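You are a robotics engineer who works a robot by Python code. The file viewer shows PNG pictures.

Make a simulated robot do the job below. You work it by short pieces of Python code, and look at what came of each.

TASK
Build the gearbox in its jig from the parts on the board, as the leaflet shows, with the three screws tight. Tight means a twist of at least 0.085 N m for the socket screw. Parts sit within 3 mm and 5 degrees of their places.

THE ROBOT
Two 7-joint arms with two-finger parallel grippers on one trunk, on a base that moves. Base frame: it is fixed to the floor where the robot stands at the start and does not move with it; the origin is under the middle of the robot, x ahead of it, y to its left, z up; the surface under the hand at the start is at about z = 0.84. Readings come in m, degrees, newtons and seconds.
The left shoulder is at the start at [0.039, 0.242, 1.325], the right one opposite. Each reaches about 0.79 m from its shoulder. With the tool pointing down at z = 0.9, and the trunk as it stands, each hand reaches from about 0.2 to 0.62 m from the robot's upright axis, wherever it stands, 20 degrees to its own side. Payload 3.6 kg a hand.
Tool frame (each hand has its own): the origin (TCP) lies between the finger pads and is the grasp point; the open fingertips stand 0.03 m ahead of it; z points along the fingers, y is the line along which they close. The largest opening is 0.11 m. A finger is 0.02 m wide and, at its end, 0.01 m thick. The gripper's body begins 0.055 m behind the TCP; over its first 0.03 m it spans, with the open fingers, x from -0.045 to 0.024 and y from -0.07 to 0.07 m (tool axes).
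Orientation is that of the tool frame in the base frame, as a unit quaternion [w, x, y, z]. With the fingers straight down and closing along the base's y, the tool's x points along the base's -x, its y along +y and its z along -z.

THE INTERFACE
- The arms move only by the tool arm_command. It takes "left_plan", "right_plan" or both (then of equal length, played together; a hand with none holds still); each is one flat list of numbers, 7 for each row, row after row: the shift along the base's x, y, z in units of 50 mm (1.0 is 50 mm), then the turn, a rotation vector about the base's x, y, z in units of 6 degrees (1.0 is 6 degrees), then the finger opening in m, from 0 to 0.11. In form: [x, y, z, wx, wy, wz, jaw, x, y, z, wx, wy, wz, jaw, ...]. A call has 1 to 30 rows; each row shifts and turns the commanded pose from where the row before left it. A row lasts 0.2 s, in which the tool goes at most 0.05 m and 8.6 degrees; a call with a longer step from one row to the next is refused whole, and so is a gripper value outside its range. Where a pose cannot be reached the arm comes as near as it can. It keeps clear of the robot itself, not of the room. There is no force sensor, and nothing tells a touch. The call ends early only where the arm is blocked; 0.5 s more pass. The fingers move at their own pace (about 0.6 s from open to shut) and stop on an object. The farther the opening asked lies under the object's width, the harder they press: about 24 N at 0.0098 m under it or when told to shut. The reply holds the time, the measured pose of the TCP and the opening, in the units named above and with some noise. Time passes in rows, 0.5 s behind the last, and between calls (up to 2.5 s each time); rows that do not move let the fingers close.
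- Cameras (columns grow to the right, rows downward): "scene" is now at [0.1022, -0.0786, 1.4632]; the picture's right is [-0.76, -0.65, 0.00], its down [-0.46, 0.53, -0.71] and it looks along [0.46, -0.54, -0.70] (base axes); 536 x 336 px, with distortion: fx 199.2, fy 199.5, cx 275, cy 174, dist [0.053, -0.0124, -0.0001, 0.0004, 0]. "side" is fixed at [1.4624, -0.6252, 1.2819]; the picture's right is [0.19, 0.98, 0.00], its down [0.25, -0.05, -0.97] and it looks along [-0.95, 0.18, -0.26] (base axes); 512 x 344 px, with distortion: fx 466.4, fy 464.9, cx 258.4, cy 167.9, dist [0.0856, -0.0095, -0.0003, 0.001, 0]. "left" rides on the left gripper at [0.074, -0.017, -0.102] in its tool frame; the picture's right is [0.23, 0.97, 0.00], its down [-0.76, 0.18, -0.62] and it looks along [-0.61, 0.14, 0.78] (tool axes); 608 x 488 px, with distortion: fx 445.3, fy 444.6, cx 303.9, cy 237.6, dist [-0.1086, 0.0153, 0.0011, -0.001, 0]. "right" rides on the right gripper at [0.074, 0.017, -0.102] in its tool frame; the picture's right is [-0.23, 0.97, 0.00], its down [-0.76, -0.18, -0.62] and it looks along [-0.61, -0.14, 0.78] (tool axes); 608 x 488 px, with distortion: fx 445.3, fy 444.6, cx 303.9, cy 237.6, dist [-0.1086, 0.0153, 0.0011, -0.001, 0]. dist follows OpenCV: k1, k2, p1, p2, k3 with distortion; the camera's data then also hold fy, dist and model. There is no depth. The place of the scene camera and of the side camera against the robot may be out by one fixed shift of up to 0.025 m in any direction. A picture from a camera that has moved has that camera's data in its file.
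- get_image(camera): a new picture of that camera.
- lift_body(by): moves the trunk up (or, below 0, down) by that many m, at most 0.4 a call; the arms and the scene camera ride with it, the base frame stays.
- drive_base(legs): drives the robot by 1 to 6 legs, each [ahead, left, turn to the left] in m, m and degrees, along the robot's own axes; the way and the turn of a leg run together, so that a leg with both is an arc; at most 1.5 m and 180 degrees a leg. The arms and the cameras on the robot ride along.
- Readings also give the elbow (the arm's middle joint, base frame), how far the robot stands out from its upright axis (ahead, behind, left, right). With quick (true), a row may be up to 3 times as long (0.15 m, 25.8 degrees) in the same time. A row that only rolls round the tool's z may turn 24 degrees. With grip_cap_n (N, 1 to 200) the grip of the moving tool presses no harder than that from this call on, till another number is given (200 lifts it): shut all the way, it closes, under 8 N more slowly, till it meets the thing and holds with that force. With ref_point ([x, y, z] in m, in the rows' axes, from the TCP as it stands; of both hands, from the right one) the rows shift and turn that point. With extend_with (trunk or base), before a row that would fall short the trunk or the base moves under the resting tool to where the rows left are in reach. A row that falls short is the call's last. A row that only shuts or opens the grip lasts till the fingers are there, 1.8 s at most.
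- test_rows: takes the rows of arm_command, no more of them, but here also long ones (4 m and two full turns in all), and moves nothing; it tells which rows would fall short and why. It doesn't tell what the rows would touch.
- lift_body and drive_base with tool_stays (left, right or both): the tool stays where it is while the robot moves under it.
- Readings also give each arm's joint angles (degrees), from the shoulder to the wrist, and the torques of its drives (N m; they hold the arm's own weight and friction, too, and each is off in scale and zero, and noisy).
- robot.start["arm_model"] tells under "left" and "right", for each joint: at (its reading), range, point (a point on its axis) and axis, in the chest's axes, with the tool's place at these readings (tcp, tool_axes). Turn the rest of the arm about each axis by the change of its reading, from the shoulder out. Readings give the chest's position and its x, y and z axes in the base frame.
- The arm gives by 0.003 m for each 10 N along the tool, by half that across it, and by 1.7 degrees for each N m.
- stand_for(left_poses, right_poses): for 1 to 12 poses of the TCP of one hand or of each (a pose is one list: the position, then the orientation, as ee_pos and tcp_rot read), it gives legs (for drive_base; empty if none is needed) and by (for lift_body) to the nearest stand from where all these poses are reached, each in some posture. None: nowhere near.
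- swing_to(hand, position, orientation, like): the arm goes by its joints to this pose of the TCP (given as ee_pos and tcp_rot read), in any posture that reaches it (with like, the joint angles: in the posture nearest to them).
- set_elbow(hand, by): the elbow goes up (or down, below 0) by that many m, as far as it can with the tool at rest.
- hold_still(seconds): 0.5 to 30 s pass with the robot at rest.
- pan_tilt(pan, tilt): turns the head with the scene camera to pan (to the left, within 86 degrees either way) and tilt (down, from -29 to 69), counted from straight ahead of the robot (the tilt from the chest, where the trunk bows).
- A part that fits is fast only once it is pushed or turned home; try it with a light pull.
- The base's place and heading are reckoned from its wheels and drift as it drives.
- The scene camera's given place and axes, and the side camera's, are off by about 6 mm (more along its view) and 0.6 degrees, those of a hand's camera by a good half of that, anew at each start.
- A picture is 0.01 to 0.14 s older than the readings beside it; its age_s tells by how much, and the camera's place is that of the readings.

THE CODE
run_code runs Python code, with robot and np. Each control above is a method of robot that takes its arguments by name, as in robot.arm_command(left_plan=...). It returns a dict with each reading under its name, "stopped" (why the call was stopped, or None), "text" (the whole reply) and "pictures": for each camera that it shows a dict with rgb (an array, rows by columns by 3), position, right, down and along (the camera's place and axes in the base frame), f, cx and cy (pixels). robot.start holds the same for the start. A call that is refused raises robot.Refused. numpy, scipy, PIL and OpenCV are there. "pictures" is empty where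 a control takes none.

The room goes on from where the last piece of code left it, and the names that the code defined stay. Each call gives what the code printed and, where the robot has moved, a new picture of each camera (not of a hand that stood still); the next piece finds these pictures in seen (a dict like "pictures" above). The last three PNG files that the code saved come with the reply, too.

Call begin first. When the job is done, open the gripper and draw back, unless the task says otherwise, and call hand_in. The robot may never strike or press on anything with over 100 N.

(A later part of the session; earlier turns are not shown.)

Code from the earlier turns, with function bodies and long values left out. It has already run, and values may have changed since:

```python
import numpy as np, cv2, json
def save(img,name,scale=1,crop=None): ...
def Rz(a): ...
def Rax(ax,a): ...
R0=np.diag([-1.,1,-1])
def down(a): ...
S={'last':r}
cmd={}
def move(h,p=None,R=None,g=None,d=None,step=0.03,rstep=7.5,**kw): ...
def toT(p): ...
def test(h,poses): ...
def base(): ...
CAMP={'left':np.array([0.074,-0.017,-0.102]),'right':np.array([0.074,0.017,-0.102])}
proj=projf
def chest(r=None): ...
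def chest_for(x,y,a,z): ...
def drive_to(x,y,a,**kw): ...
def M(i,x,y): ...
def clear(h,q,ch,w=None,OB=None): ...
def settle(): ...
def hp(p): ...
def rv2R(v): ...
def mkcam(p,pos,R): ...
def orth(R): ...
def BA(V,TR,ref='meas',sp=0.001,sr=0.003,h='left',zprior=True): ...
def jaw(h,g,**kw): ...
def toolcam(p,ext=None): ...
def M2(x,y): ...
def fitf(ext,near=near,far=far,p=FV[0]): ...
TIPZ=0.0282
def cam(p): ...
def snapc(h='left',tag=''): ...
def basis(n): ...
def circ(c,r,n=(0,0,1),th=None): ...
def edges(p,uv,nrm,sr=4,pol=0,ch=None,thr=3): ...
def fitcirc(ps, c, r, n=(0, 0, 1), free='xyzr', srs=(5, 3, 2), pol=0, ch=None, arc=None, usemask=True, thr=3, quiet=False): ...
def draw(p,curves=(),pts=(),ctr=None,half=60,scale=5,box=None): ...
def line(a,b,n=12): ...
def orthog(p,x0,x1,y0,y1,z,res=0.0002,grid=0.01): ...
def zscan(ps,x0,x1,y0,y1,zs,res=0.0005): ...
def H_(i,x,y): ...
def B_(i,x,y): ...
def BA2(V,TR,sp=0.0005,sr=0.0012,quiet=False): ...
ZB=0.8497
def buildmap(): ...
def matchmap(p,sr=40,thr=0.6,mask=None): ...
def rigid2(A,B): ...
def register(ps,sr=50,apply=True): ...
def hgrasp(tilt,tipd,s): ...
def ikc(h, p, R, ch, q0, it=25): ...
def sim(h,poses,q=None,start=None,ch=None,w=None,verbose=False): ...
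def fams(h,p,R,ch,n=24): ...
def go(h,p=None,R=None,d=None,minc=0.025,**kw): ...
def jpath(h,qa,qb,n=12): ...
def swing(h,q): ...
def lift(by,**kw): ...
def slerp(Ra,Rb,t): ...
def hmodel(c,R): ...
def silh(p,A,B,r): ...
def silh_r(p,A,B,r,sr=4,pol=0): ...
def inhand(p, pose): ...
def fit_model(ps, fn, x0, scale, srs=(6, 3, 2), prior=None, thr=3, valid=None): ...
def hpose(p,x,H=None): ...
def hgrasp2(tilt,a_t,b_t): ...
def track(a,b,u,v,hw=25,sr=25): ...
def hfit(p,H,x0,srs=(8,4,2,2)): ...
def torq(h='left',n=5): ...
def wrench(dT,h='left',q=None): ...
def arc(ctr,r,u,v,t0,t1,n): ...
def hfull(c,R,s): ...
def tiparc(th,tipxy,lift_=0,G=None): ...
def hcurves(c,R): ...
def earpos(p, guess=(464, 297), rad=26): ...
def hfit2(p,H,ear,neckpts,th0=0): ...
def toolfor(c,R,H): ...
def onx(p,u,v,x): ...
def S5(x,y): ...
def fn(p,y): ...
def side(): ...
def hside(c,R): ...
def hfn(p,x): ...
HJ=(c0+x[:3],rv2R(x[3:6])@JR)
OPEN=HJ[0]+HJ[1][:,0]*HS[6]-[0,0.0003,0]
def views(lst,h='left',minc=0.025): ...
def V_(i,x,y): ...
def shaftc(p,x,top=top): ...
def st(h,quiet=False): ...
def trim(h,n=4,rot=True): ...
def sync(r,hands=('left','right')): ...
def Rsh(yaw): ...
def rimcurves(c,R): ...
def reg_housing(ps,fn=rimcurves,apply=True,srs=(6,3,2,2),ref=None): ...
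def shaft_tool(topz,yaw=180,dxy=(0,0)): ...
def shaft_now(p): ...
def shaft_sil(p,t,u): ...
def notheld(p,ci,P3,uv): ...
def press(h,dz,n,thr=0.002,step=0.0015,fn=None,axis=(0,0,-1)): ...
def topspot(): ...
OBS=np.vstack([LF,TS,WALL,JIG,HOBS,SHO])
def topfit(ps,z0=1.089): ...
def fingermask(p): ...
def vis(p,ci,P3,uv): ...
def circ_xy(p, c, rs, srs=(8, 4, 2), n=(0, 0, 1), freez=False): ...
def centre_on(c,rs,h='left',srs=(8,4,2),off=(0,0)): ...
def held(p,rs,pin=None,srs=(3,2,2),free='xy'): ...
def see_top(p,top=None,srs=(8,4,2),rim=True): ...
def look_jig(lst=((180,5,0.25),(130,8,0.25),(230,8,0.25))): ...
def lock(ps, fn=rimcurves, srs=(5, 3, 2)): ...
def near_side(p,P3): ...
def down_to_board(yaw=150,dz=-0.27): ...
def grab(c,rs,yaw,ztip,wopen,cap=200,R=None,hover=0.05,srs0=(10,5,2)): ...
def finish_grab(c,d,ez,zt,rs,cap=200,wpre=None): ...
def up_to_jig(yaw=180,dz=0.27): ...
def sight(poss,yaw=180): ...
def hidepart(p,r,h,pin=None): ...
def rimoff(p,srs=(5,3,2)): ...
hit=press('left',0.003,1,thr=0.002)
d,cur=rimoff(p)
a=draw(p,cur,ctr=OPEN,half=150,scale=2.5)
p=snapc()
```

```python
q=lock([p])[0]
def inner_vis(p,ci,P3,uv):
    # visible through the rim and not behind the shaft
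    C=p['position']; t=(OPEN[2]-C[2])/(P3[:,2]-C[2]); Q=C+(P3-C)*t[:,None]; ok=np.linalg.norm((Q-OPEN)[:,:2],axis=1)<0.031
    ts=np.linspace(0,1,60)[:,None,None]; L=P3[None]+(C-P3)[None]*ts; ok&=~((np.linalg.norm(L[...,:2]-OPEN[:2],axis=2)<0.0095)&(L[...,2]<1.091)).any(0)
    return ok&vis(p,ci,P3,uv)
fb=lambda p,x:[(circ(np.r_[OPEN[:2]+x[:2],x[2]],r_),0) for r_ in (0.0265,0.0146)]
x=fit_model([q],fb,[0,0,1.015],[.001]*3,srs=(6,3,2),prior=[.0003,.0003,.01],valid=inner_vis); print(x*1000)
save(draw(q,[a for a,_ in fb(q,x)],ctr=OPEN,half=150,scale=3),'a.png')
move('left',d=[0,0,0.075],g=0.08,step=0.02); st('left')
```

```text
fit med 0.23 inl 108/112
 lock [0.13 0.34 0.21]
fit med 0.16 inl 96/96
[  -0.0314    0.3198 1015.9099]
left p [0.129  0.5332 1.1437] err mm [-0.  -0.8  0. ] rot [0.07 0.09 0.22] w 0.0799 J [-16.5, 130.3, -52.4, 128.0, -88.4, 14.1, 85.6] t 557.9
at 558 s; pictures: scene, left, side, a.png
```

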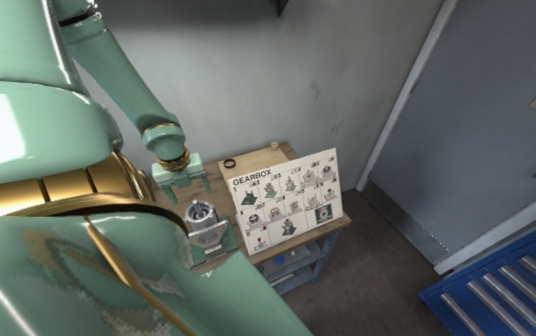

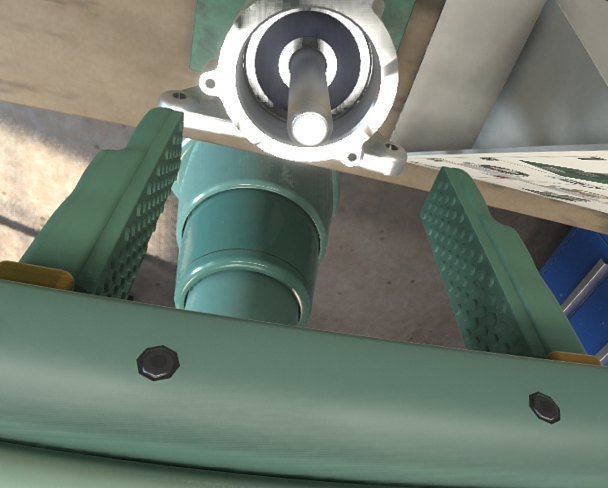

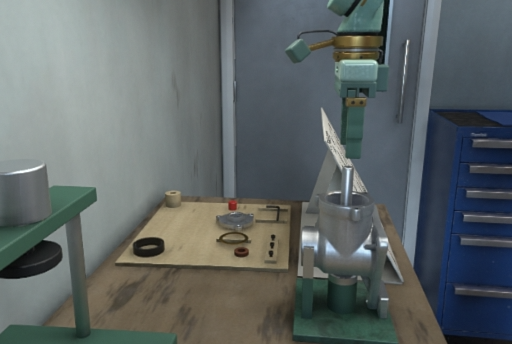

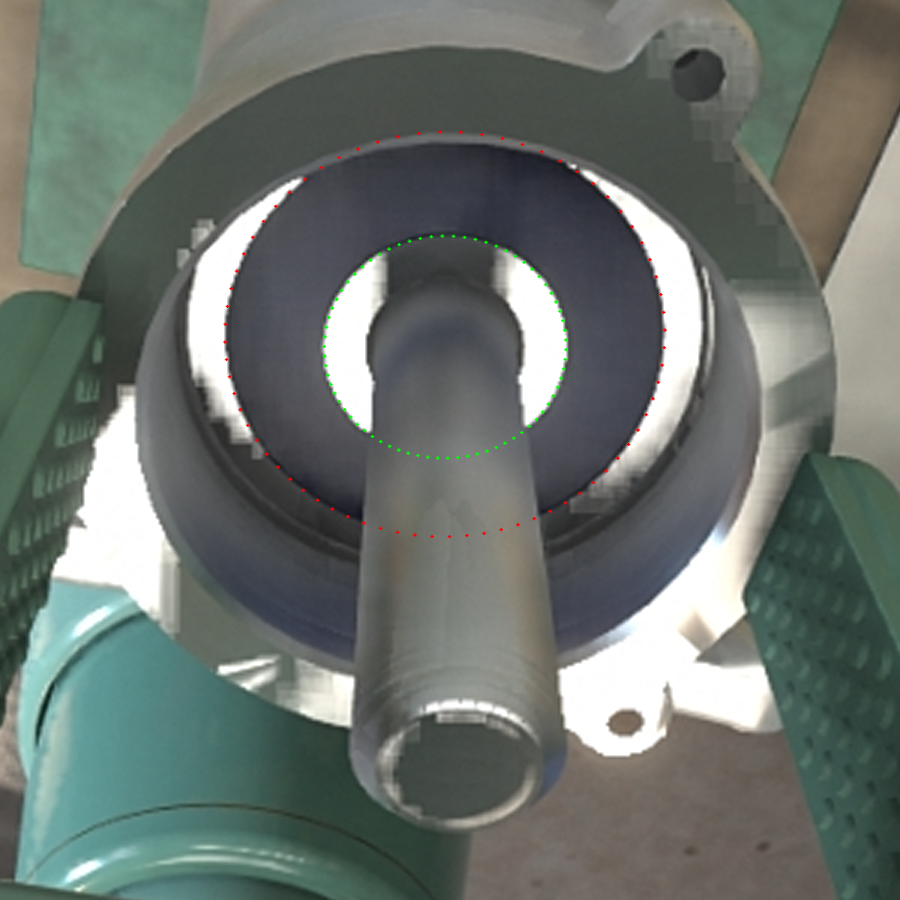

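```python
jaw('left',0.11)
down_to_board(150)
RG=np.array([0.5083,0.3553,0.8661])
print(base(),chest()[0])
for by in (0.52,0.49,0.47,0.45):
  for cz in (1.177,1.14):
    ch=chest_for(-0.322,by,-70,cz)
    for yaw in (120,150,180):
        pp=np.r_[RG[:2],0.856+TIPZ]
        q,ok=ikc('left',pp,down(yaw),ch,np.array(S['last']['left_joint angles']),200)
        print(by,cz,yaw,ok,np.round(q),round(clear('left',q,ch,0.08),3))
```

```text
base (array([-0.3224,  0.5242]), np.float64(-70.16)) None [0.384, 0.297, 0.709, 0.611] []
chest [-0.3036  0.4675  1.1769] None []
left p [0.3471 0.4993 0.9792] err mm [0. 0. 0.] rot [0. 0. 0.] w 0.1098 J [17.0, 130.5, -58.2, 103.4, -60.0, 53.0, -3.9] t 566.8
[0.1659 0.6282 1.3602]
(array([-0.3224,  0.5243]), np.float64(-70.16)) [-0.3036  0.4675  1.1769]
0.52 1.177 120 False [-64. 126.   2.  20. -27.  83. -68.] 0.016
0.52 1.177 150 False [-64. 126.   2.  20. -27.  83. -38.] -0.003
0.52 1.177 180 False [-64. 126.   2.  20. -27.  83.  -8.] 0.0
0.52 1.14 120 False [-64. 124.   2.  27. -37.  84. -65.] -0.022
0.52 1.14 150 False [-64. 124.   2.  27. -37.  84. -35.] -0.022
0.52 1.14 180 False [-64. 124.   2.  27. -37.  84.  -5.] -0.022
0.49 1.177 120 False [-64. 122.   1.  26. -29.  79. -67.] 0.007
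0.49 1.177 150 False [-64. 122.   1.  26. -29.  79. -37.] -0.002
0.49 1.177 180 False [-64. 122.   1.  26. -29.  79.  -7.] -0.002
0.49 1.14 120 True [-59. 119.   3.  34. -45.  80. -63.] -0.023
0.49 1.14 150 True [-59. 119.   3.  34. -45.  80. -33.] -0.023
0.49 1.14 180 True [-59. 119.   3.  34. -45.  80.  -3.] -0.023
0.47 1.177 120 False [-64. 120.   1.  29. -31.  77. -67.] 0.003
0.47 1.177 150 False [-64. 120.   1.  29. -31.  77. -37.] -0.0
0.47 1.177 180 False [-64. 120.   1.  29. -31.  77.  -7.] 0.001
0.47 1.14 120 True [-54. 115.   3.  38. -50.  78. -62.] -0.022
0.47 1.14 150 True [-54. 115.   3.  38. -50.  78. -32.] -0.022
0.47 1.14 180 True [-54. 116.   3.  38. -50.  78.  -2.] -0.022
0.45 1.177 120 False [-64. 118.   1.  32. -34.  76. -67.] -0.0
0.45 1.177 150 False [-64. 118.   1.  32. -34.  76. -37.] -0.001
0.45 1.177 180 False [-64. 118.   1.  32. -34.  76.  -7.] -0.002
0.45 1.14 120 True [-49. 112.   3.  41. -56.  78. -61.] -0.022
0.45 1.14 150 True [-49. 112.   3.  41. -55.  78. -31.] -0.021
0.45 1.14 180 True [-49. 112.   2.  41. -55.  78.  -1.] -0.021
at 567 s; pictures: scene, right, left, side
```

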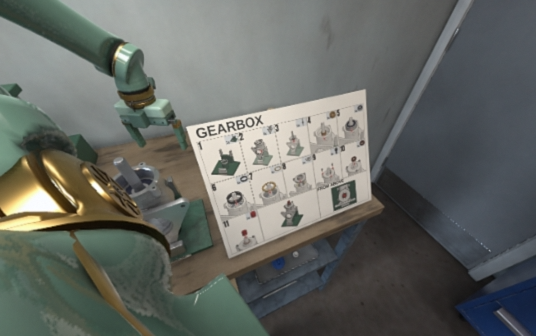

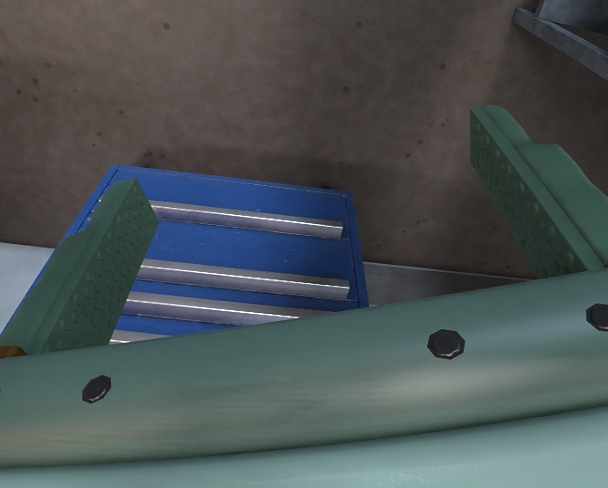

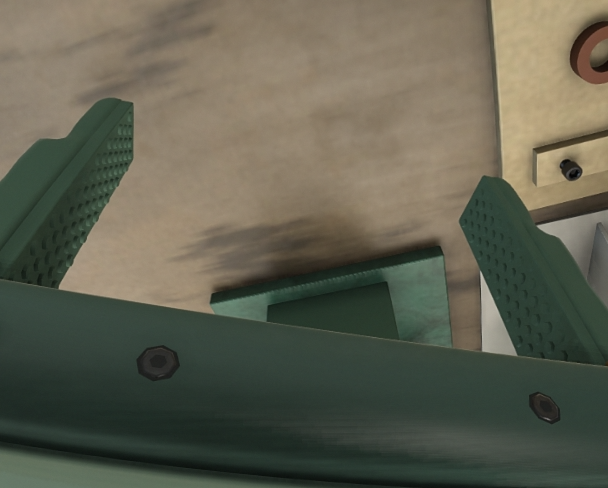

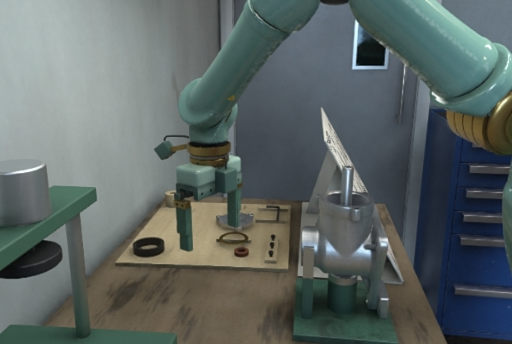

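```python
ch=chest()
for yaw in (150,165,180):
  for pit in (-15,-20,-25,-30):
    R=Rz(yaw)@Rax([0,1,0],pit)@R0
    pp=np.r_[RG[:2],0.860]-R[:,2]*TIPZ
    print(yaw,pit,np.round(R[:,2],2),sim('left',[(pp+[-0.05,0.02,0.08],R),(pp,R)],w=0.08),test('left',[(pp,R)])[:60])
for yaw in (165,):
  for pit in (15,20,25,30):
    R=Rz(yaw)@Rax([0,1,0],pit)@R0
    pp=np.r_[RG[:2],0.860]-R[:,2]*TIPZ
    print(yaw,pit,np.round(R[:,2],2),sim('left',[(pp+[-0.05,0.02,0.08],R),(pp,R)],w=0.08),test('left',[(pp,R)])[:60])
```

```text
150 -15 [-0.22  0.13 -0.97] (False, 0.013, array([-64., 123.,   9.,  23., -44.,  94., -38.]), 2) left hand would fall short: row 3 (row 3: joint 1 at its end
150 -20 [-0.3   0.17 -0.94] (False, 0.016, array([-64., 127.,  14.,   9., -43., 108., -49.]), 2) left hand would fall short: row 3 (row 3: joint 1 at its end
150 -25 [-0.37  0.21 -0.91] (False, 0.018, array([-57., 126.,  11.,  22., -48., 103., -46.]), 2) left hand would fall short: row 2, 3 (row 2: joint 1 at its 
150 -30 [-0.43  0.25 -0.87] (False, 0.016, array([-64., 129.,  13.,   7., -47., 117., -55.]), 2) left hand would fall short: row 2, 3 (row 2: joint 1 at its 
165 -15 [-0.25  0.07 -0.97] (False, 0.009, array([-64., 122.,   9.,  25., -42.,  93., -25.]), 2) left hand would fall short: row 3 (row 3: joint 1 at its end
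165 -20 [-0.33  0.09 -0.94] (False, 0.009, array([-64., 125.,  14.,  10., -39., 106., -35.]), 2) left hand would fall short: row 3 (row 3: joint 1 at its end
165 -25 [-0.41  0.11 -0.91] (False, 0.018, array([-59., 122.,  11.,  24., -43., 100., -30.]), 2) left hand would fall short: row 2, 3 (row 2: joint 1 at its 
165 -30 [-0.48  0.13 -0.87] (False, 0.021, array([-56., 124.,  13.,  22., -45., 108., -36.]), 2) left hand would fall short: row 2, 3 (row 2: joint 1 at its 
180 -15 [-0.26  0.   -0.97] (False, -0.001, array([-64., 122.,  11.,  15., -36.,  99., -16.]), 2) left hand would fall short: row 2 (row 2: joint 1 at its end
180 -20 [-0.34  0.   -0.94] (False, 0.003, array([-64., 123.,  13.,  10., -34., 106., -20.]), 2) left hand would fall short: row 3 (row 3: joint 1 at its end
180 -25 [-0.42  0.   -0.91] (False, 0.007, array([-63., 120.,  11.,  25., -38.,  99., -17.]), 2) left hand would fall short: row 2, 3 (row 2: joint 1 at its 
180 -30 [-0.5   0.   -0.87] (False, 0.011, array([-58., 120.,  12.,  24., -38., 105., -21.]), 2) left hand would fall short: row 2, 3 (row 2: joint 1 at its 
165 15 [ 0.25 -0.07 -0.97] (True, 0.039, array([-52., 114.,   8.,  56., -64.,  50.,  14.]), 14) every row is in reach
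165 20 [ 0.33 -0.09 -0.94] (True, 0.052, array([-45., 113.,   2.,  64., -71.,  41.,  26.]), 18) every row is in reach
165 25 [ 0.41 -0.11 -0.91] (True, 0.062, array([-40., 115.,  -5.,  70., -78.,  32.,  39.]), 18) every row is in reach
165 30 [ 0.48 -0.13 -0.87] (True, 0.071, array([-39., 119., -14.,  76., -84.,  21.,  58.]), 13) every row is in reach
at 567 s; pictures: scene, side
```

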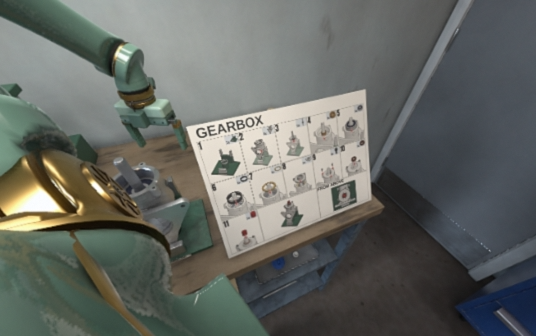

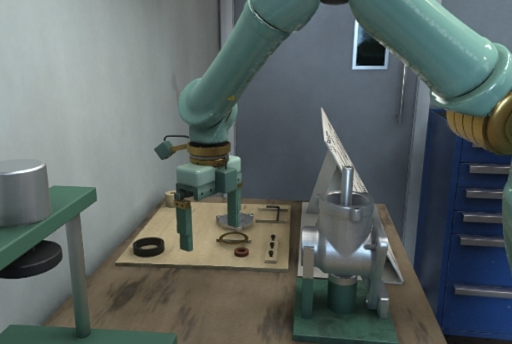

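```python
ps=sight([[0.38,0.42,0.985],[0.42,0.38,0.98]],165)
Rr=Rz(165)@Rax([0,1,0],17)@R0
go('left',np.r_[RG[:2],0.925]-Rr[:,2]*TIPZ,Rr); settle(); st('left'); p=snapc(); ps.append(p)
c1,r1,_=fitcirc(ps,RG,0.031,free='xyzr',srs=(6,3,2))
c2,r2,_=fitcirc(ps,c1,0.0265,free='xyzr',srs=(6,3,2))
save(np.hstack([draw(q,[circ(c1,r1),circ(c2,r2)],ctr=RG,half=130,scale=2) for q in ps]),'a.png')
```

```text
left p [0.3803 0.4203 0.9854] err mm [0.3 0.3 0.4] rot [-0.08 -0.24 -0.27] w 0.1098 J [0.1, 126.3, -37.7, 91.2, -59.3, 60.0, 13.0] t 568.3
left p [0.4212 0.3799 0.9792] err mm [ 1.2 -0.1 -0.8] rot [-0.   -0.   -0.17] w 0.1098 J [-16.1, 122.0, -21.5, 75.1, -59.9, 67.9, 8.0] t 569.6
reg 90 / 128 shift [-0.8  0.2] yaw 0.35 rms 0.97
frame -102.78936551706323 [ 0.3851 -0.1217  0.    ] base (array([-0.3212,  0.5278]), np.float64(-70.51))
reg 93 / 126 shift [-0.5  0.2] yaw -0.58 rms 0.86
frame -103.36907179022494 [ 0.3895 -0.1172  0.    ] base (array([-0.3211,  0.5213]), np.float64(-69.93))
left p [0.5018 0.3588 0.952 ] err mm [1.4 1.3 0. ] rot [-0.23  0.22  0.02] w 0.1098 J [-31.7, 118.2, -9.8, 63.4, -61.8, 50.6, 14.4] t 571.1
c [ 338.54  290.45 -137.53] r 193.40 n  med 0.08 inl 71/75
c [ 328.9   271.82 -179.9 ] r 23.38 n  med 0.06 inl 6/6
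at 571 s; pictures: scene, left, side, a.png
```

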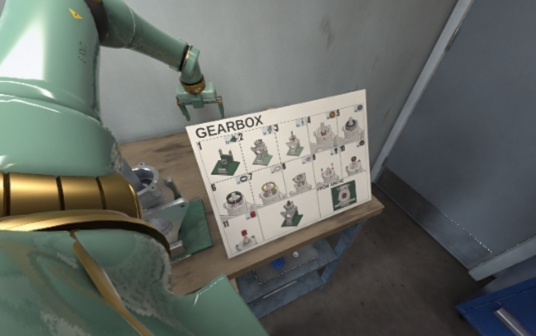

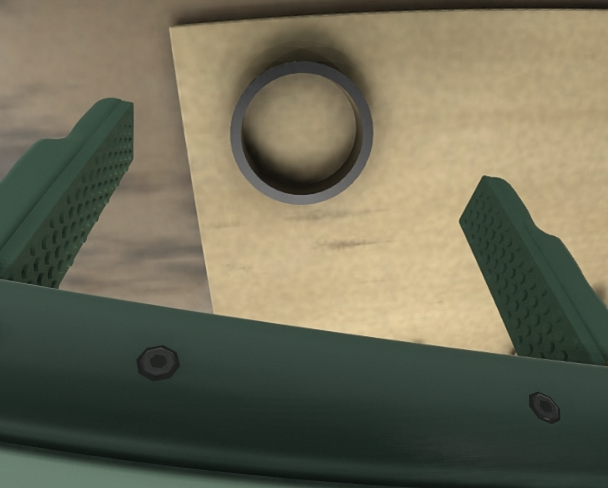

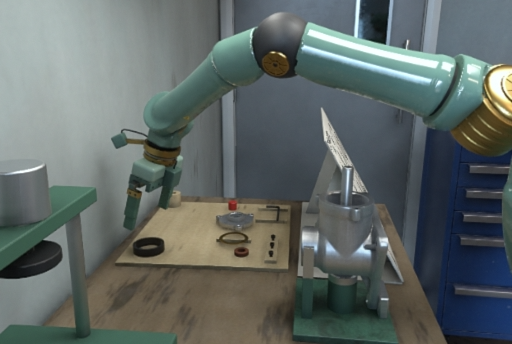

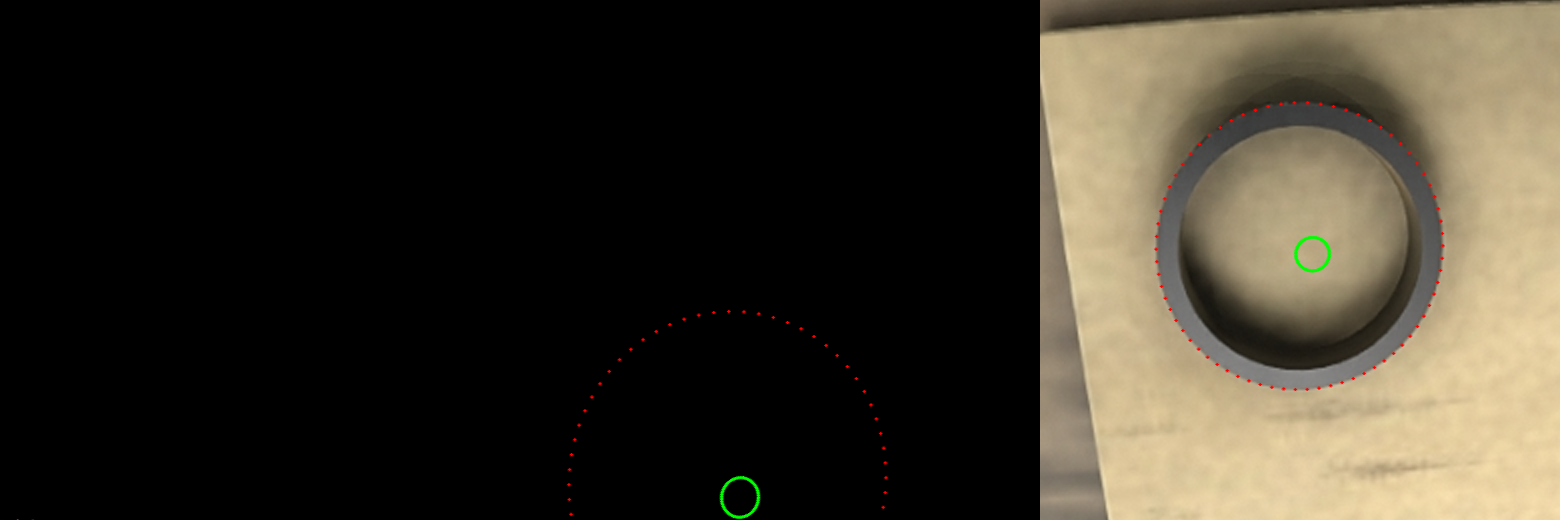

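```python
c1,r1,_=fitcirc([p],RG,0.0317,free='xyr',srs=(6,3,2))
c2,r2,_=fitcirc([p],c1,0.0268,free='r',srs=(3,2))
RR=[(r1,0,0),(r2,0,0)]
p,c,d,ez,zt=grab(c1,RR,165,ZB+0.0088,0.082,R=Rr,hover=0.045,srs0=(6,3,2))
t,R=p['tool']
save(draw(p,[circ(c,r1),circ(c,r2)],ctr=c,half=160,scale=2.5),'a.png'); print(d,ez,zt)
```

```text
c [510.07 355.22 866.1 ] r 31.83 n  med 0.08 inl 69/72
c [510.07 355.22 866.1 ] r 27.08 n  med 0.08 inl 70/70
left p [0.5043 0.3573 0.9309] err mm [ 2.2 -0.   0.4] rot [-0.23  0.22  0.02] w 0.0819 J [-37.2, 117.4, -6.3, 61.9, -60.9, 48.4, 14.9] t 571.8
fit med 0.11 inl 144/147
part [510.4 355.5 866.1] offset [-1.55 -0.13] tcp z 930.3
fit med 0.44 inl 131/144
part [510.7 355.3 866.1] offset [ 0.75 -1.09] tcp z 903.8
left p [0.502  0.3585 0.9034] err mm [ 1.5  1.3 -0.1] rot [-0.23  0.22  0.02] w 0.0819 J [-42.7, 116.5, -3.3, 61.4, -59.8, 45.1, 16.1] t 573.9
[ 0.0007 -0.0011  0.    ] 0.00011931969637613005 0.8854677941181577
at 574 s; pictures: scene, left, side, a.png
```

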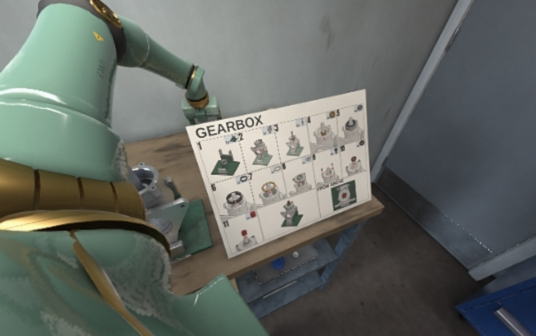

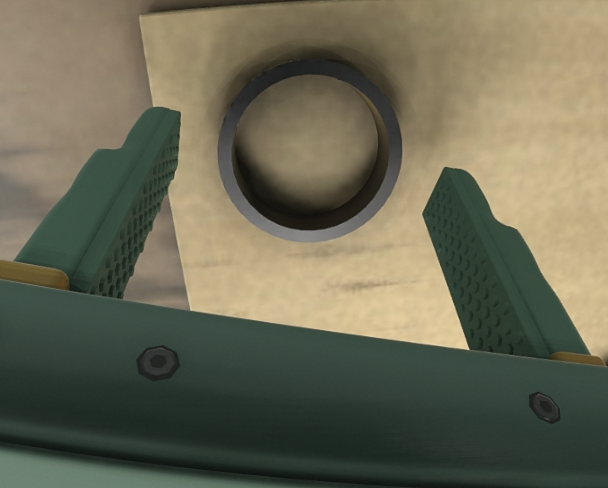

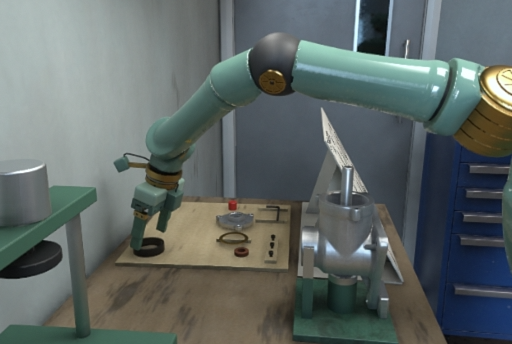

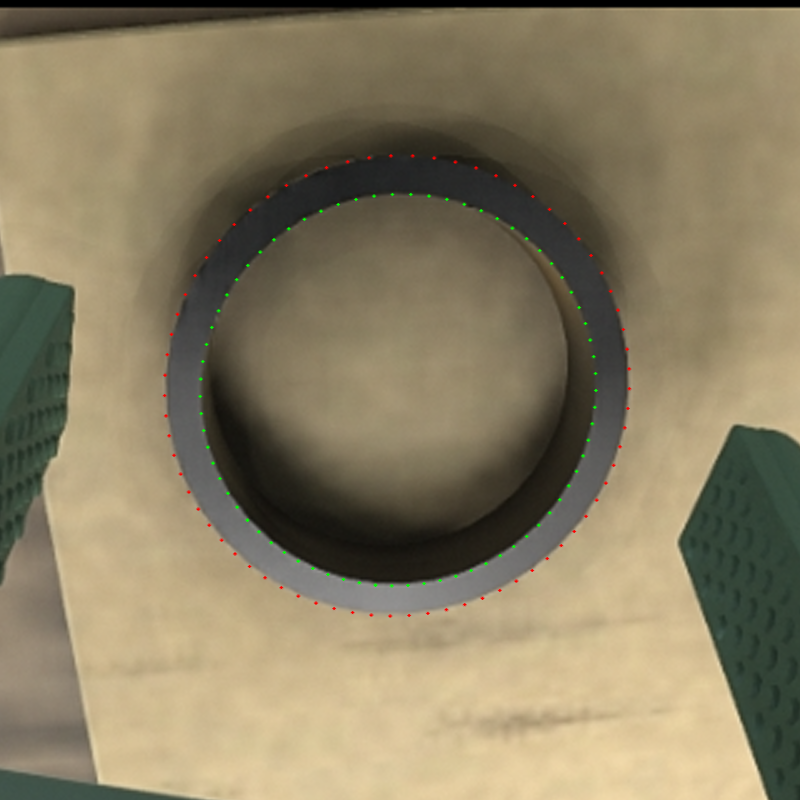

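```python
p,PIN=finish_grab(c,d,ez,zt,RR,200,0.070)
print(PIN*1000)
tc=toolcam(p); tc['fm']=fingermask(p)
NIN=p['tool'][1].T@np.array([0,0,1.])
def ringfit(p,pin,nin,rs,srs=(3,2,2),pr=(.003,.003,.003,.03,.03)):
    tc=toolcam(p); tc['fm']=fingermask(p); a_,b_,_=basis(nin)
    def f(q,x):
        n=nin+x[3]*a_+x[4]*b_; n=n/np.linalg.norm(n); return [(circ(pin+x[:3]+n*dz,r_,n),pol) for r_,dz,pol in rs]
    x=fit_model([tc],f,np.zeros(5),[.001]*3+[.02]*2,srs=srs,valid=vis,prior=pr)
    n=nin+x[3]*a_+x[4]*b_; n/=np.linalg.norm(n); print('in hand',np.round((pin+x[:3])*1000,2),'n',np.round(n,3),'change %.2f deg'%np.degrees(np.arccos(min(1,n@nin))))
    h_=int(max(r[0] for r in rs)*3600+25)
    return pin+x[:3],n,draw(tc,[a for a,_ in f(tc,x)],ctr=pin,half=h_,scale=350/h_)
P1,N1,a=ringfit(p,PIN,NIN,RR)
move('left',d=[0,0,0.03],step=0.01); settle(); st('left'); p=snapc()
P2,N2,b=ringfit(p,P1,N1,RR)
save(np.hstack([a,b]),'a.png')
```

```text
left p [0.5022 0.3592 0.8858] err mm [1.  2.8 0.5] rot [-0.23  0.22  0.02] w 0.0819 J [-48.1, 116.1, 0.1, 59.8, -58.4, 43.1, 16.1] t 575.4
fit med 0.56 inl 118/128
part [510.6 355.4 866.1] offset [ 8.66 -2.43] tcp z 886.5
left p [0.5018 0.3578 0.8862] err mm [0.7 1.4 0.9] rot [-0.15  0.3   0.03] w 0.0628 J [-48.3, 116.3, 0.1, 59.7, -58.3, 43.3, 16.1] t 577.7
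[ 2.6994  0.0414 22.1407]
fit med 0.09 inl 128/130
in hand [ 3.04 -0.07 21.42] n [ 0.288  0.005 -0.958] change 0.12 deg
left p [0.5023 0.357  0.9167] err mm [1.1 0.7 1.4] rot [-0.15  0.3   0.03] w 0.0628 J [-39.9, 117.0, -5.1, 61.9, -60.3, 46.5, 15.7] t 579.1
fit med 0.09 inl 133/133
in hand [ 3.03 -0.1  21.43] n [ 0.288  0.001 -0.958] change 0.20 deg
at 579 s; pictures: scene, left, side, a.png
```

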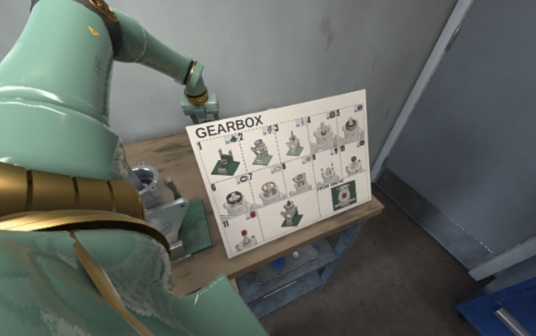

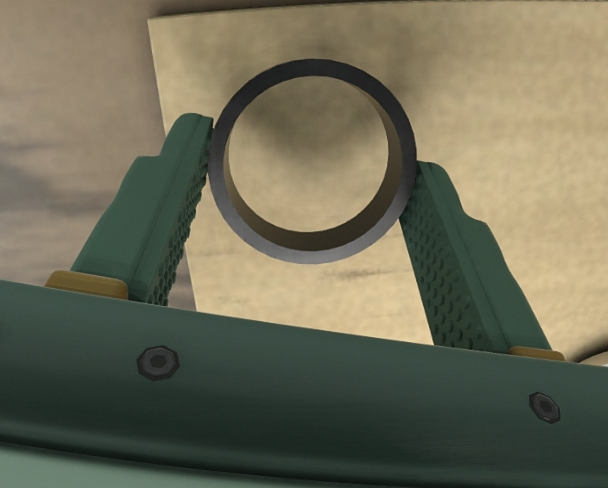

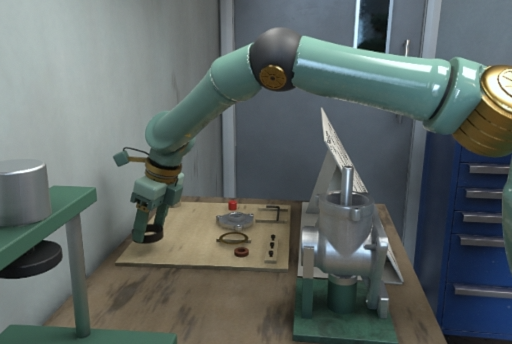

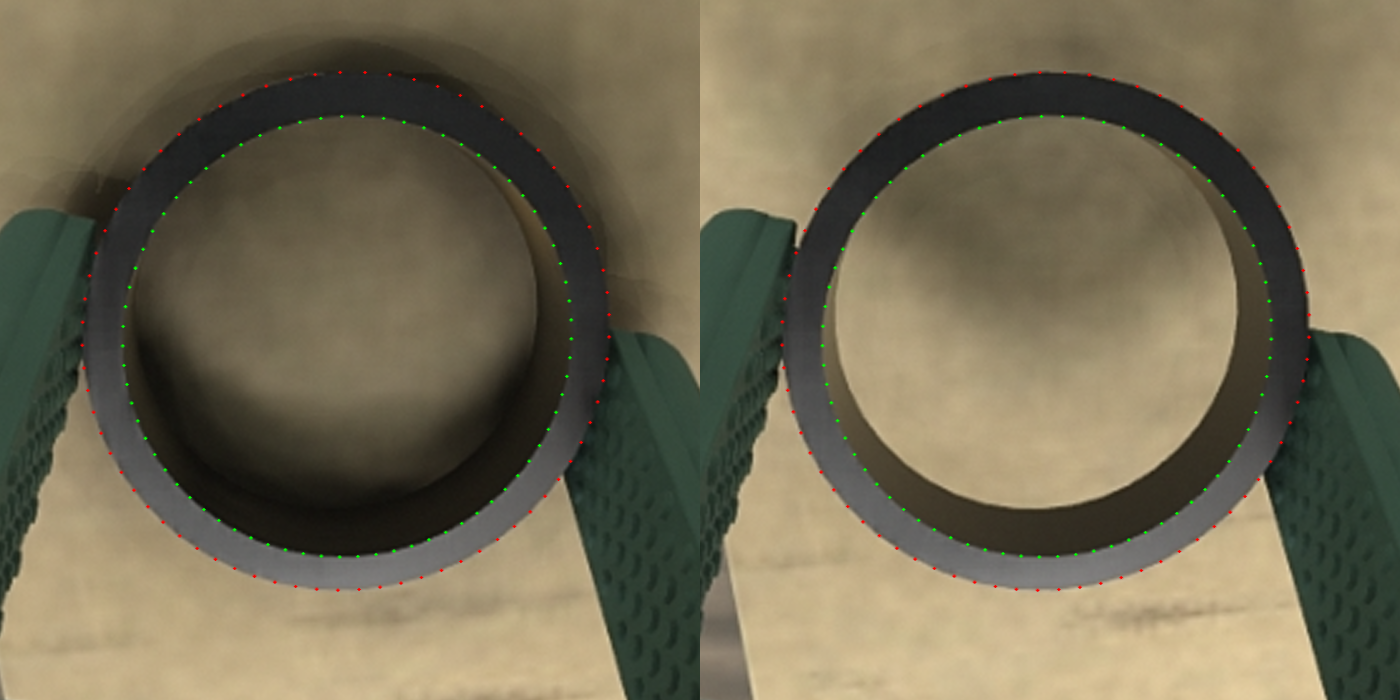

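```python
k=0.03158/RR[0][0]; RR=[(RR[0][0]*k,0,0),(RR[1][0]*k,0,0)]
PIN,NIN,b=ringfit(p,P2,N2,RR)
tc=toolcam(p)
for h in (0.016,):
    x=fit_model([tc],lambda q,x:[(circ(PIN-NIN*x[0],RR[1][0],NIN),0)],[h],[.001],srs=(4,2),valid=lambda p,ci,P3,uv:uv[:,1]>proj(tc,PIN)[0][1]+10); print('h',x*1000)
HR=x[0]
def Rfor(yaw,nin=None):
    # tool orientation that puts the held part's axis upright
    nin=NIN if nin is None else nin; R=down(yaw); v=R@nin; ax=np.cross(v,[0,0,1.]); s_=np.linalg.norm(ax)
    return rv2R(ax/(s_+1e-12)*np.arctan2(s_,v[2]))@R
for bx in (-0.40,-0.44):
  chj=chest_for(bx,0.52,-70,1.445)
  for yaw in (120,150,180,210,240,270):
    R=Rfor(yaw); q0=np.array([-16.5,130.3,-52.4,128.0,-88.4,14.1,85.6]); out=[]
    for z in (1.125,1.05):
        pp=np.r_[OPEN[:2],z]-R@PIN
        q0,ok=ikc('left',pp,R,chj,q0,200); out.append((ok,np.round(q0).tolist()))
    print(bx,yaw,out)
```

```text
fit med 0.09 inl 133/133
in hand [ 3.53 -0.25 20.52] n [ 0.288  0.001 -0.958] change 0.00 deg
fit med 0.06 inl 30/30
h [16.6923]
-0.4 120 [(np.True_, [47.0, 124.0, -97.0, 135.0, -131.0, 32.0, 32.0]), (np.True_, [66.0, 114.0, -121.0, 126.0, -147.0, 33.0, 39.0])]
-0.4 150 [(np.True_, [53.0, 121.0, -99.0, 139.0, -148.0, 50.0, 67.0]), (np.False_, [66.0, 110.0, -121.0, 130.0, -162.0, 49.0, 78.0])]
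-0.4 180 [(np.True_, [33.0, 116.0, -81.0, 140.0, -151.0, 60.0, 105.0]), (np.False_, [38.0, 103.0, -95.0, 131.0, -162.0, 60.0, 113.0])]
-0.4 210 [(np.True_, [18.0, 113.0, -64.0, 137.0, -141.0, 67.0, 129.0]), (np.True_, [17.0, 100.0, -70.0, 128.0, -153.0, 67.0, 134.0])]
-0.4 240 [(np.True_, [23.0, 108.0, -63.0, 131.0, -131.0, 78.0, 144.0]), (np.True_, [26.0, 97.0, -74.0, 123.0, -140.0, 75.0, 149.0])]
-0.4 270 [(np.True_, [35.0, 105.0, -70.0, 124.0, -122.0, 84.0, 159.0]), (np.True_, [44.0, 96.0, -88.0, 116.0, -128.0, 77.0, 165.0])]
-0.44 120 [(np.True_, [28.0, 122.0, -85.0, 126.0, -117.0, 19.0, 30.0]), (np.True_, [51.0, 111.0, -108.0, 118.0, -135.0, 24.0, 36.0])]
-0.44 150 [(np.True_, [41.0, 120.0, -90.0, 131.0, -138.0, 41.0, 66.0]), (np.True_, [56.0, 109.0, -110.0, 123.0, -153.0, 41.0, 75.0])]
-0.44 180 [(np.True_, [25.0, 117.0, -74.0, 132.0, -142.0, 51.0, 101.0]), (np.True_, [33.0, 104.0, -88.0, 124.0, -154.0, 52.0, 108.0])]
-0.44 210 [(np.True_, [12.0, 115.0, -59.0, 129.0, -133.0, 59.0, 125.0]), (np.True_, [11.0, 101.0, -64.0, 121.0, -144.0, 61.0, 129.0])]
-0.44 240 [(np.True_, [12.0, 111.0, -54.0, 123.0, -122.0, 69.0, 140.0]), (np.True_, [13.0, 98.0, -61.0, 115.0, -133.0, 70.0, 143.0])]
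-0.44 270 [(np.True_, [-22.0, 124.0, -36.0, 116.0, -88.0, 47.0, 161.0]), (np.True_, [5.0, 97.0, -51.0, 108.0, -120.0, 72.0, 159.0])]
at 579 s; pictures: none, as the robot has not moved
```

```python
go('left',[0.47,0.38,0.96],Rfor(170))
print(sim('left',[([0.40,0.44,0.985],Rfor(200))],verbose=True))
go('left',[0.40,0.44,0.985],Rfor(200)); st('left')
lift(0.27); drive_to(-0.41,0.52,-70); st('left')
R=Rfor(222); pp=np.r_[OPEN[:2],1.125]-R@PIN
print(sim('left',[(pp+[0.03,0.06,0.05],R),(pp,R),(pp-[0,0,0.075],R)],verbose=True))
```

```text
[ -7. 136. -42. 101. -65.  39.  68.] [0.18 0.53 1.37] True 0.121
(True, 0.092, array([ -7., 136., -42., 101., -65.,  39.,  68.]), 11)
left p [0.4008 0.441  0.9853] err mm [0.8 1.  0.3] rot [-0.13  0.11 -0.01] w 0.0628 J [-8.9, 137.7, -43.2, 100.1, -59.1, 36.5, 64.7] t 581.3
chest [-0.3189  0.5118  1.4434] None []
base (array([-0.4079,  0.5196]), np.float64(-70.03)) None [0.385, 0.317, 0.717, 0.608] []
left p [0.3116 0.4401 1.2563] err mm [0. 0. 0.] rot [0. 0. 0.] w 0.0628 J [-26.1, 137.9, -34.0, 91.5, -55.0, 41.5, 62.2] t 587.0
   [-39. 145. -58. 133. -56. -11. 116.] [0.07 0.49 1.62] False 0.07
   [-50. 145. -40. 133.  -7. -14.  84.] [0.08 0.45 1.58] False 0.027
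   [-62. 145. -29. 124.  19. -22.  62.] [0.08 0.43 1.53] True -0.004
(False, -0.007, array([-62., 145., -29., 124.,  19., -22.,  62.]), 2)
at 587 s; pictures: scene, right, left, side
```

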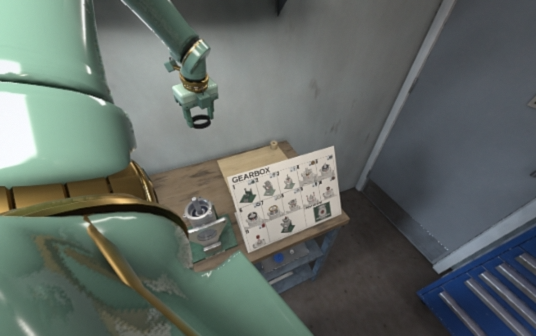

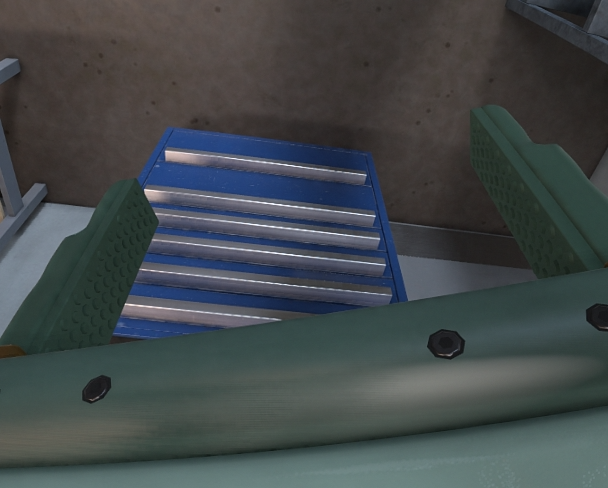

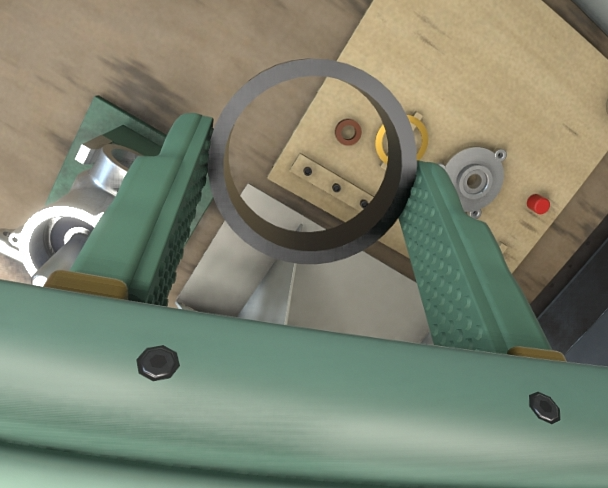

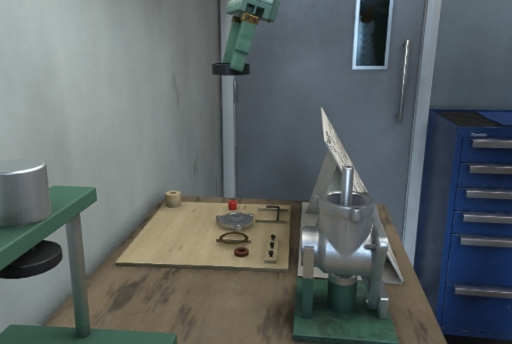

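```python
def elbow(h,by):
    r=robot.set_elbow(hand=h,by=by); S['last']=r; print(r['stopped'],toT(r[h+'_elbow']),[l for l in r['text'].split('\n') if l.split(':')[0] not in r]); st(h)
print(toT(S['last']['left_elbow']))
go('left',[0.27,0.52,1.22],Rfor(200)); st('left')
elbow('left',-0.08)
print(sim('left',[(pp+[0.03,0.06,0.05],R),(pp,R),(pp-[0,0,0.075],R)],verbose=True))
```

```text
[0.0731 0.5394 1.6304]
left p [0.2697 0.5191 1.2197] err mm [-0.3 -0.9 -0.3] rot [-0.    0.06 -0.16] w 0.0628 J [-20.4, 139.0, -49.0, 107.9, -57.6, 22.6, 71.5] t 588.3
None [0.0832 0.6981 1.5684] []
left p [0.2699 0.5188 1.2198] err mm [-0.1 -1.2 -0.2] rot [-0.    0.06 -0.16] w 0.0628 J [19.5, 118.7, -54.7, 107.9, -106.8, 61.0, 79.1] t 589.9
   [  25.  128.  -71.  133. -121.   58.  120.] [0.05 0.73 1.6 ] True 0.088
   [  21.  111.  -63.  133. -135.   71.  132.] [0.1  0.7  1.53] True 0.018
   [  17.   99.  -67.  125. -145.   69.  138.] [0.12 0.68 1.47] True -0.004
(True, -0.005, array([  17.,   99.,  -67.,  125., -145.,   69.,  138.]), 10)
at 590 s; pictures: scene, left, side
```

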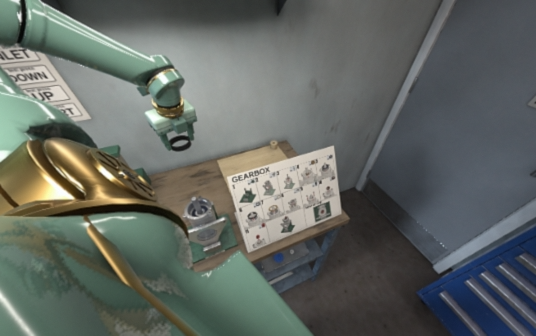

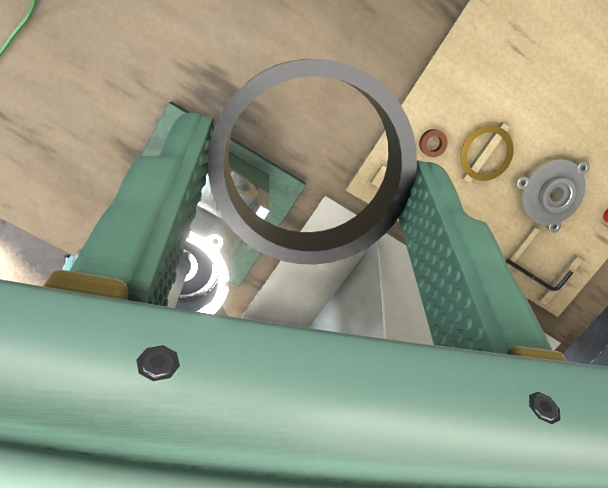

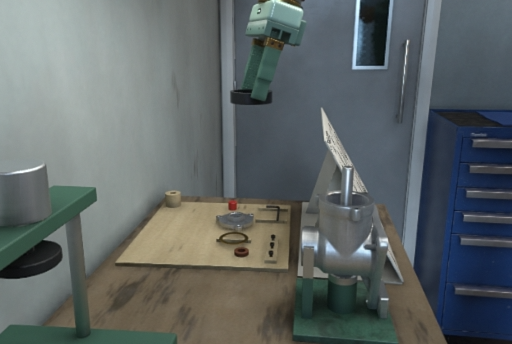

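```python
LEAF=OBS[OBS[:,1]<0.44]
def handpts(p,R,w):
    P=[[x,y,z] for x in np.linspace(-0.045,0.024,5) for y in np.linspace(-0.07,0.07,9) for z in(-0.055,-0.085,-0.12)]
    P+=[[x,s*(w/2+y),z] for x in(-0.01,0.01) for s in(1,-1) for y in(0,0.015) for z in np.linspace(-0.055,0.028,6)]
    P+=[list(CAMP['left']+[x,y,z]) for x in(-0.02,0.03) for y in(-0.025,0.025) for z in(-0.035,0.015)]
    return p+np.array(P)@R.T
from scipy.spatial import cKDTree
TL=cKDTree(LEAF)
for yaw in (200,210,222):
    R=Rfor(yaw); pp=np.r_[OPEN[:2],1.05]-R@PIN; print(yaw,TL.query(handpts(pp,R,0.075))[0].min(),sim('left',[(pp+[0.03,0.06,0.12],R),(pp+[0,0,0.075],R),(pp,R)]))
R=Rfor(208); pp=np.r_[OPEN[:2],1.125]-R@PIN
go('left',pp+[0.07,0.04,0.06],R); settle(); st('left')
def hidering(p,r0,r1,h,pin=None,nin=None):
    pin=PIN if pin is None else pin; nin=NIN if nin is None else nin; c=toolcam(p); m=fingermask(p); k=np.zeros_like(m)
    px=lambda P:np.round(proj(c,P)).astype(np.int32)
    cv2.fillConvexPoly(k,cv2.convexHull(px(np.vstack([circ(pin,r0+0.001,nin),circ(pin-nin*h,r0+0.001,nin)]))),1)
    if r1>0:
        a=np.zeros_like(m); b=np.zeros_like(m); cv2.fillConvexPoly(a,px(circ(pin,r1-0.001,nin)),1); cv2.fillConvexPoly(b,px(circ(pin-nin*h,r1-0.001,nin)),1); k[(a&b)>0]=0
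    m[k>0]=0; p['fm']=m; return p
go('left',pp+[0.0,0.0,0.03],R); settle(); st('left')
p=hidering(snapc(),RR[0][0],RR[1][0],HR); d,cur=rimoff(p,srs=(14,8,4,2))
save(draw(p,cur,ctr=OPEN,half=150,scale=3),'a.png')
```

```text
200 0.0451316957589306 (True, -0.005, array([  21.,  102.,  -76.,  128., -154.,   63.,  126.]), 7)
210 0.041233872730210515 (True, -0.005, array([  18.,  101.,  -71.,  127., -150.,   66.,  132.]), 9)
222 0.03160170697426692 (True, -0.005, array([  17.,   99.,  -67.,  125., -145.,   69.,  138.]), 11)
left p [0.1896 0.5694 1.2026] err mm [-1.7 -0.7 -1. ] rot [ 0.04 -0.2  -0.02] w 0.0628 J [24.4, 127.2, -68.1, 126.8, -116.2, 54.1, 103.0] t 591.7
left p [0.1196 0.5298 1.1722] err mm [-1.8 -0.3 -1.4] rot [-0.18  0.15 -0.03] w 0.0628 J [21.1, 118.6, -62.6, 138.1, -133.8, 65.8, 122.1] t 593.2
fit med 0.13 inl 115/116
rim off [ 0.59 -1.62 -0.93] rim - part [   2.43   -1.66 -115.16]
at 593 s; pictures: scene, left, side, a.png
```

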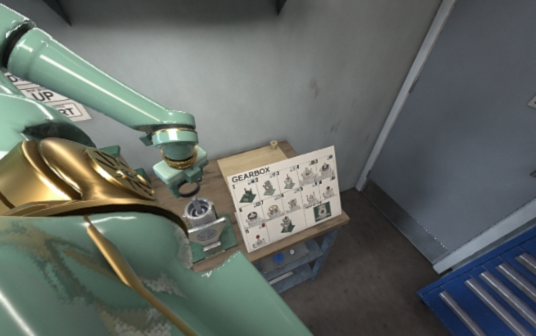

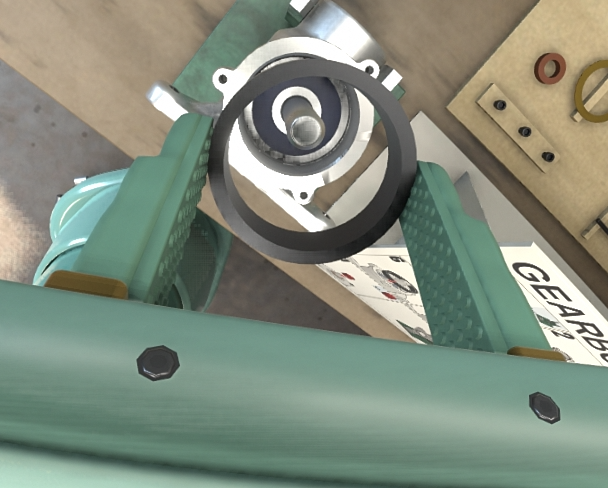

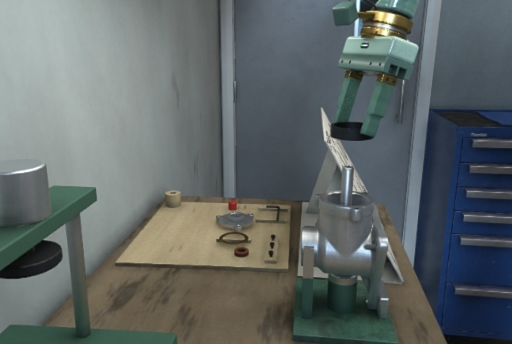

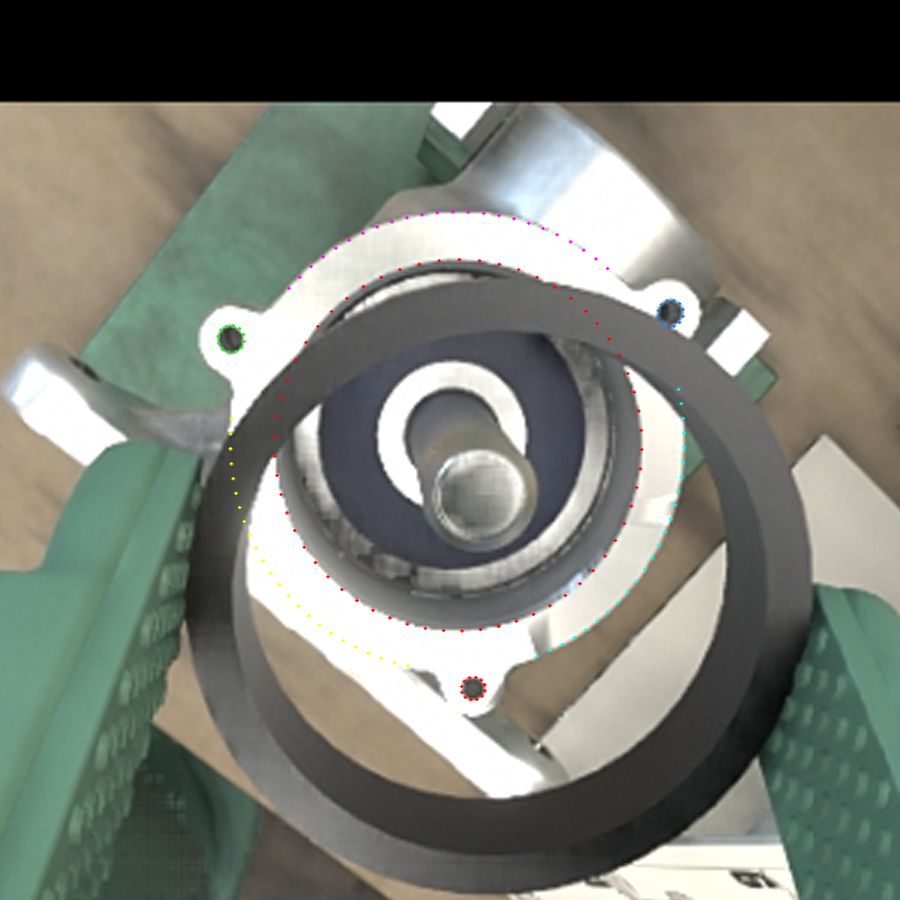

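```python
move('left',d=[d[0],d[1],d[2]+0.045],step=0.015); settle(); st('left')
p=hidering(snapc(),RR[0][0],RR[1][0],HR); d,cur=rimoff(p,srs=(6,3,2))
move('left',d=[d[0]*0.8,d[1]*0.8,d[2]+0.0225],step=0.006); settle(); st('left')
p=hidering(snapc(),RR[0][0],RR[1][0],HR); d,cur=rimoff(p,srs=(5,3,2))
P2,N2,b=ringfit(p,PIN,NIN,RR); print('axis',p['tool'][1]@N2, HJ[1])
save(draw(p,cur,ctr=OPEN,half=150,scale=3),'a.png')
```

```text
left p [0.125  0.5297 1.1032] err mm [ 1.2  1.2 -0.3] rot [-0.18  0.15 -0.03] w 0.0628 J [17.6, 106.9, -67.6, 130.8, -145.3, 65.0, 128.5] t 595.0
fit med 0.15 inl 65/70
rim off [ 0.21 -1.75 -0.23] rim - part [ -2.94  -1.62 -45.63]
left p [0.1214 0.528  1.0805] err mm [0.  0.9 0.2] rot [-0.   -0.06 -0.09] w 0.0628 J [16.5, 102.7, -68.7, 128.5, -149.2, 65.5, 130.6] t 596.8
fit med 0.17 inl 77/79
rim off [ 0.27 -1.27  0.16] rim - part [  0.33  -0.22 -22.  ]
fit med 0.15 inl 119/126
in hand [ 3.45 -0.26 20.68] n [ 0.289 -0.003 -0.957] change 0.23 deg
axis [-0.0014  0.0039  1.    ] [[ 0.0012  0.9996  0.029 ]
 [-0.002  -0.029   0.9996]
 [ 1.     -0.0013  0.0019]]
at 597 s; pictures: scene, left, side, a.png
```

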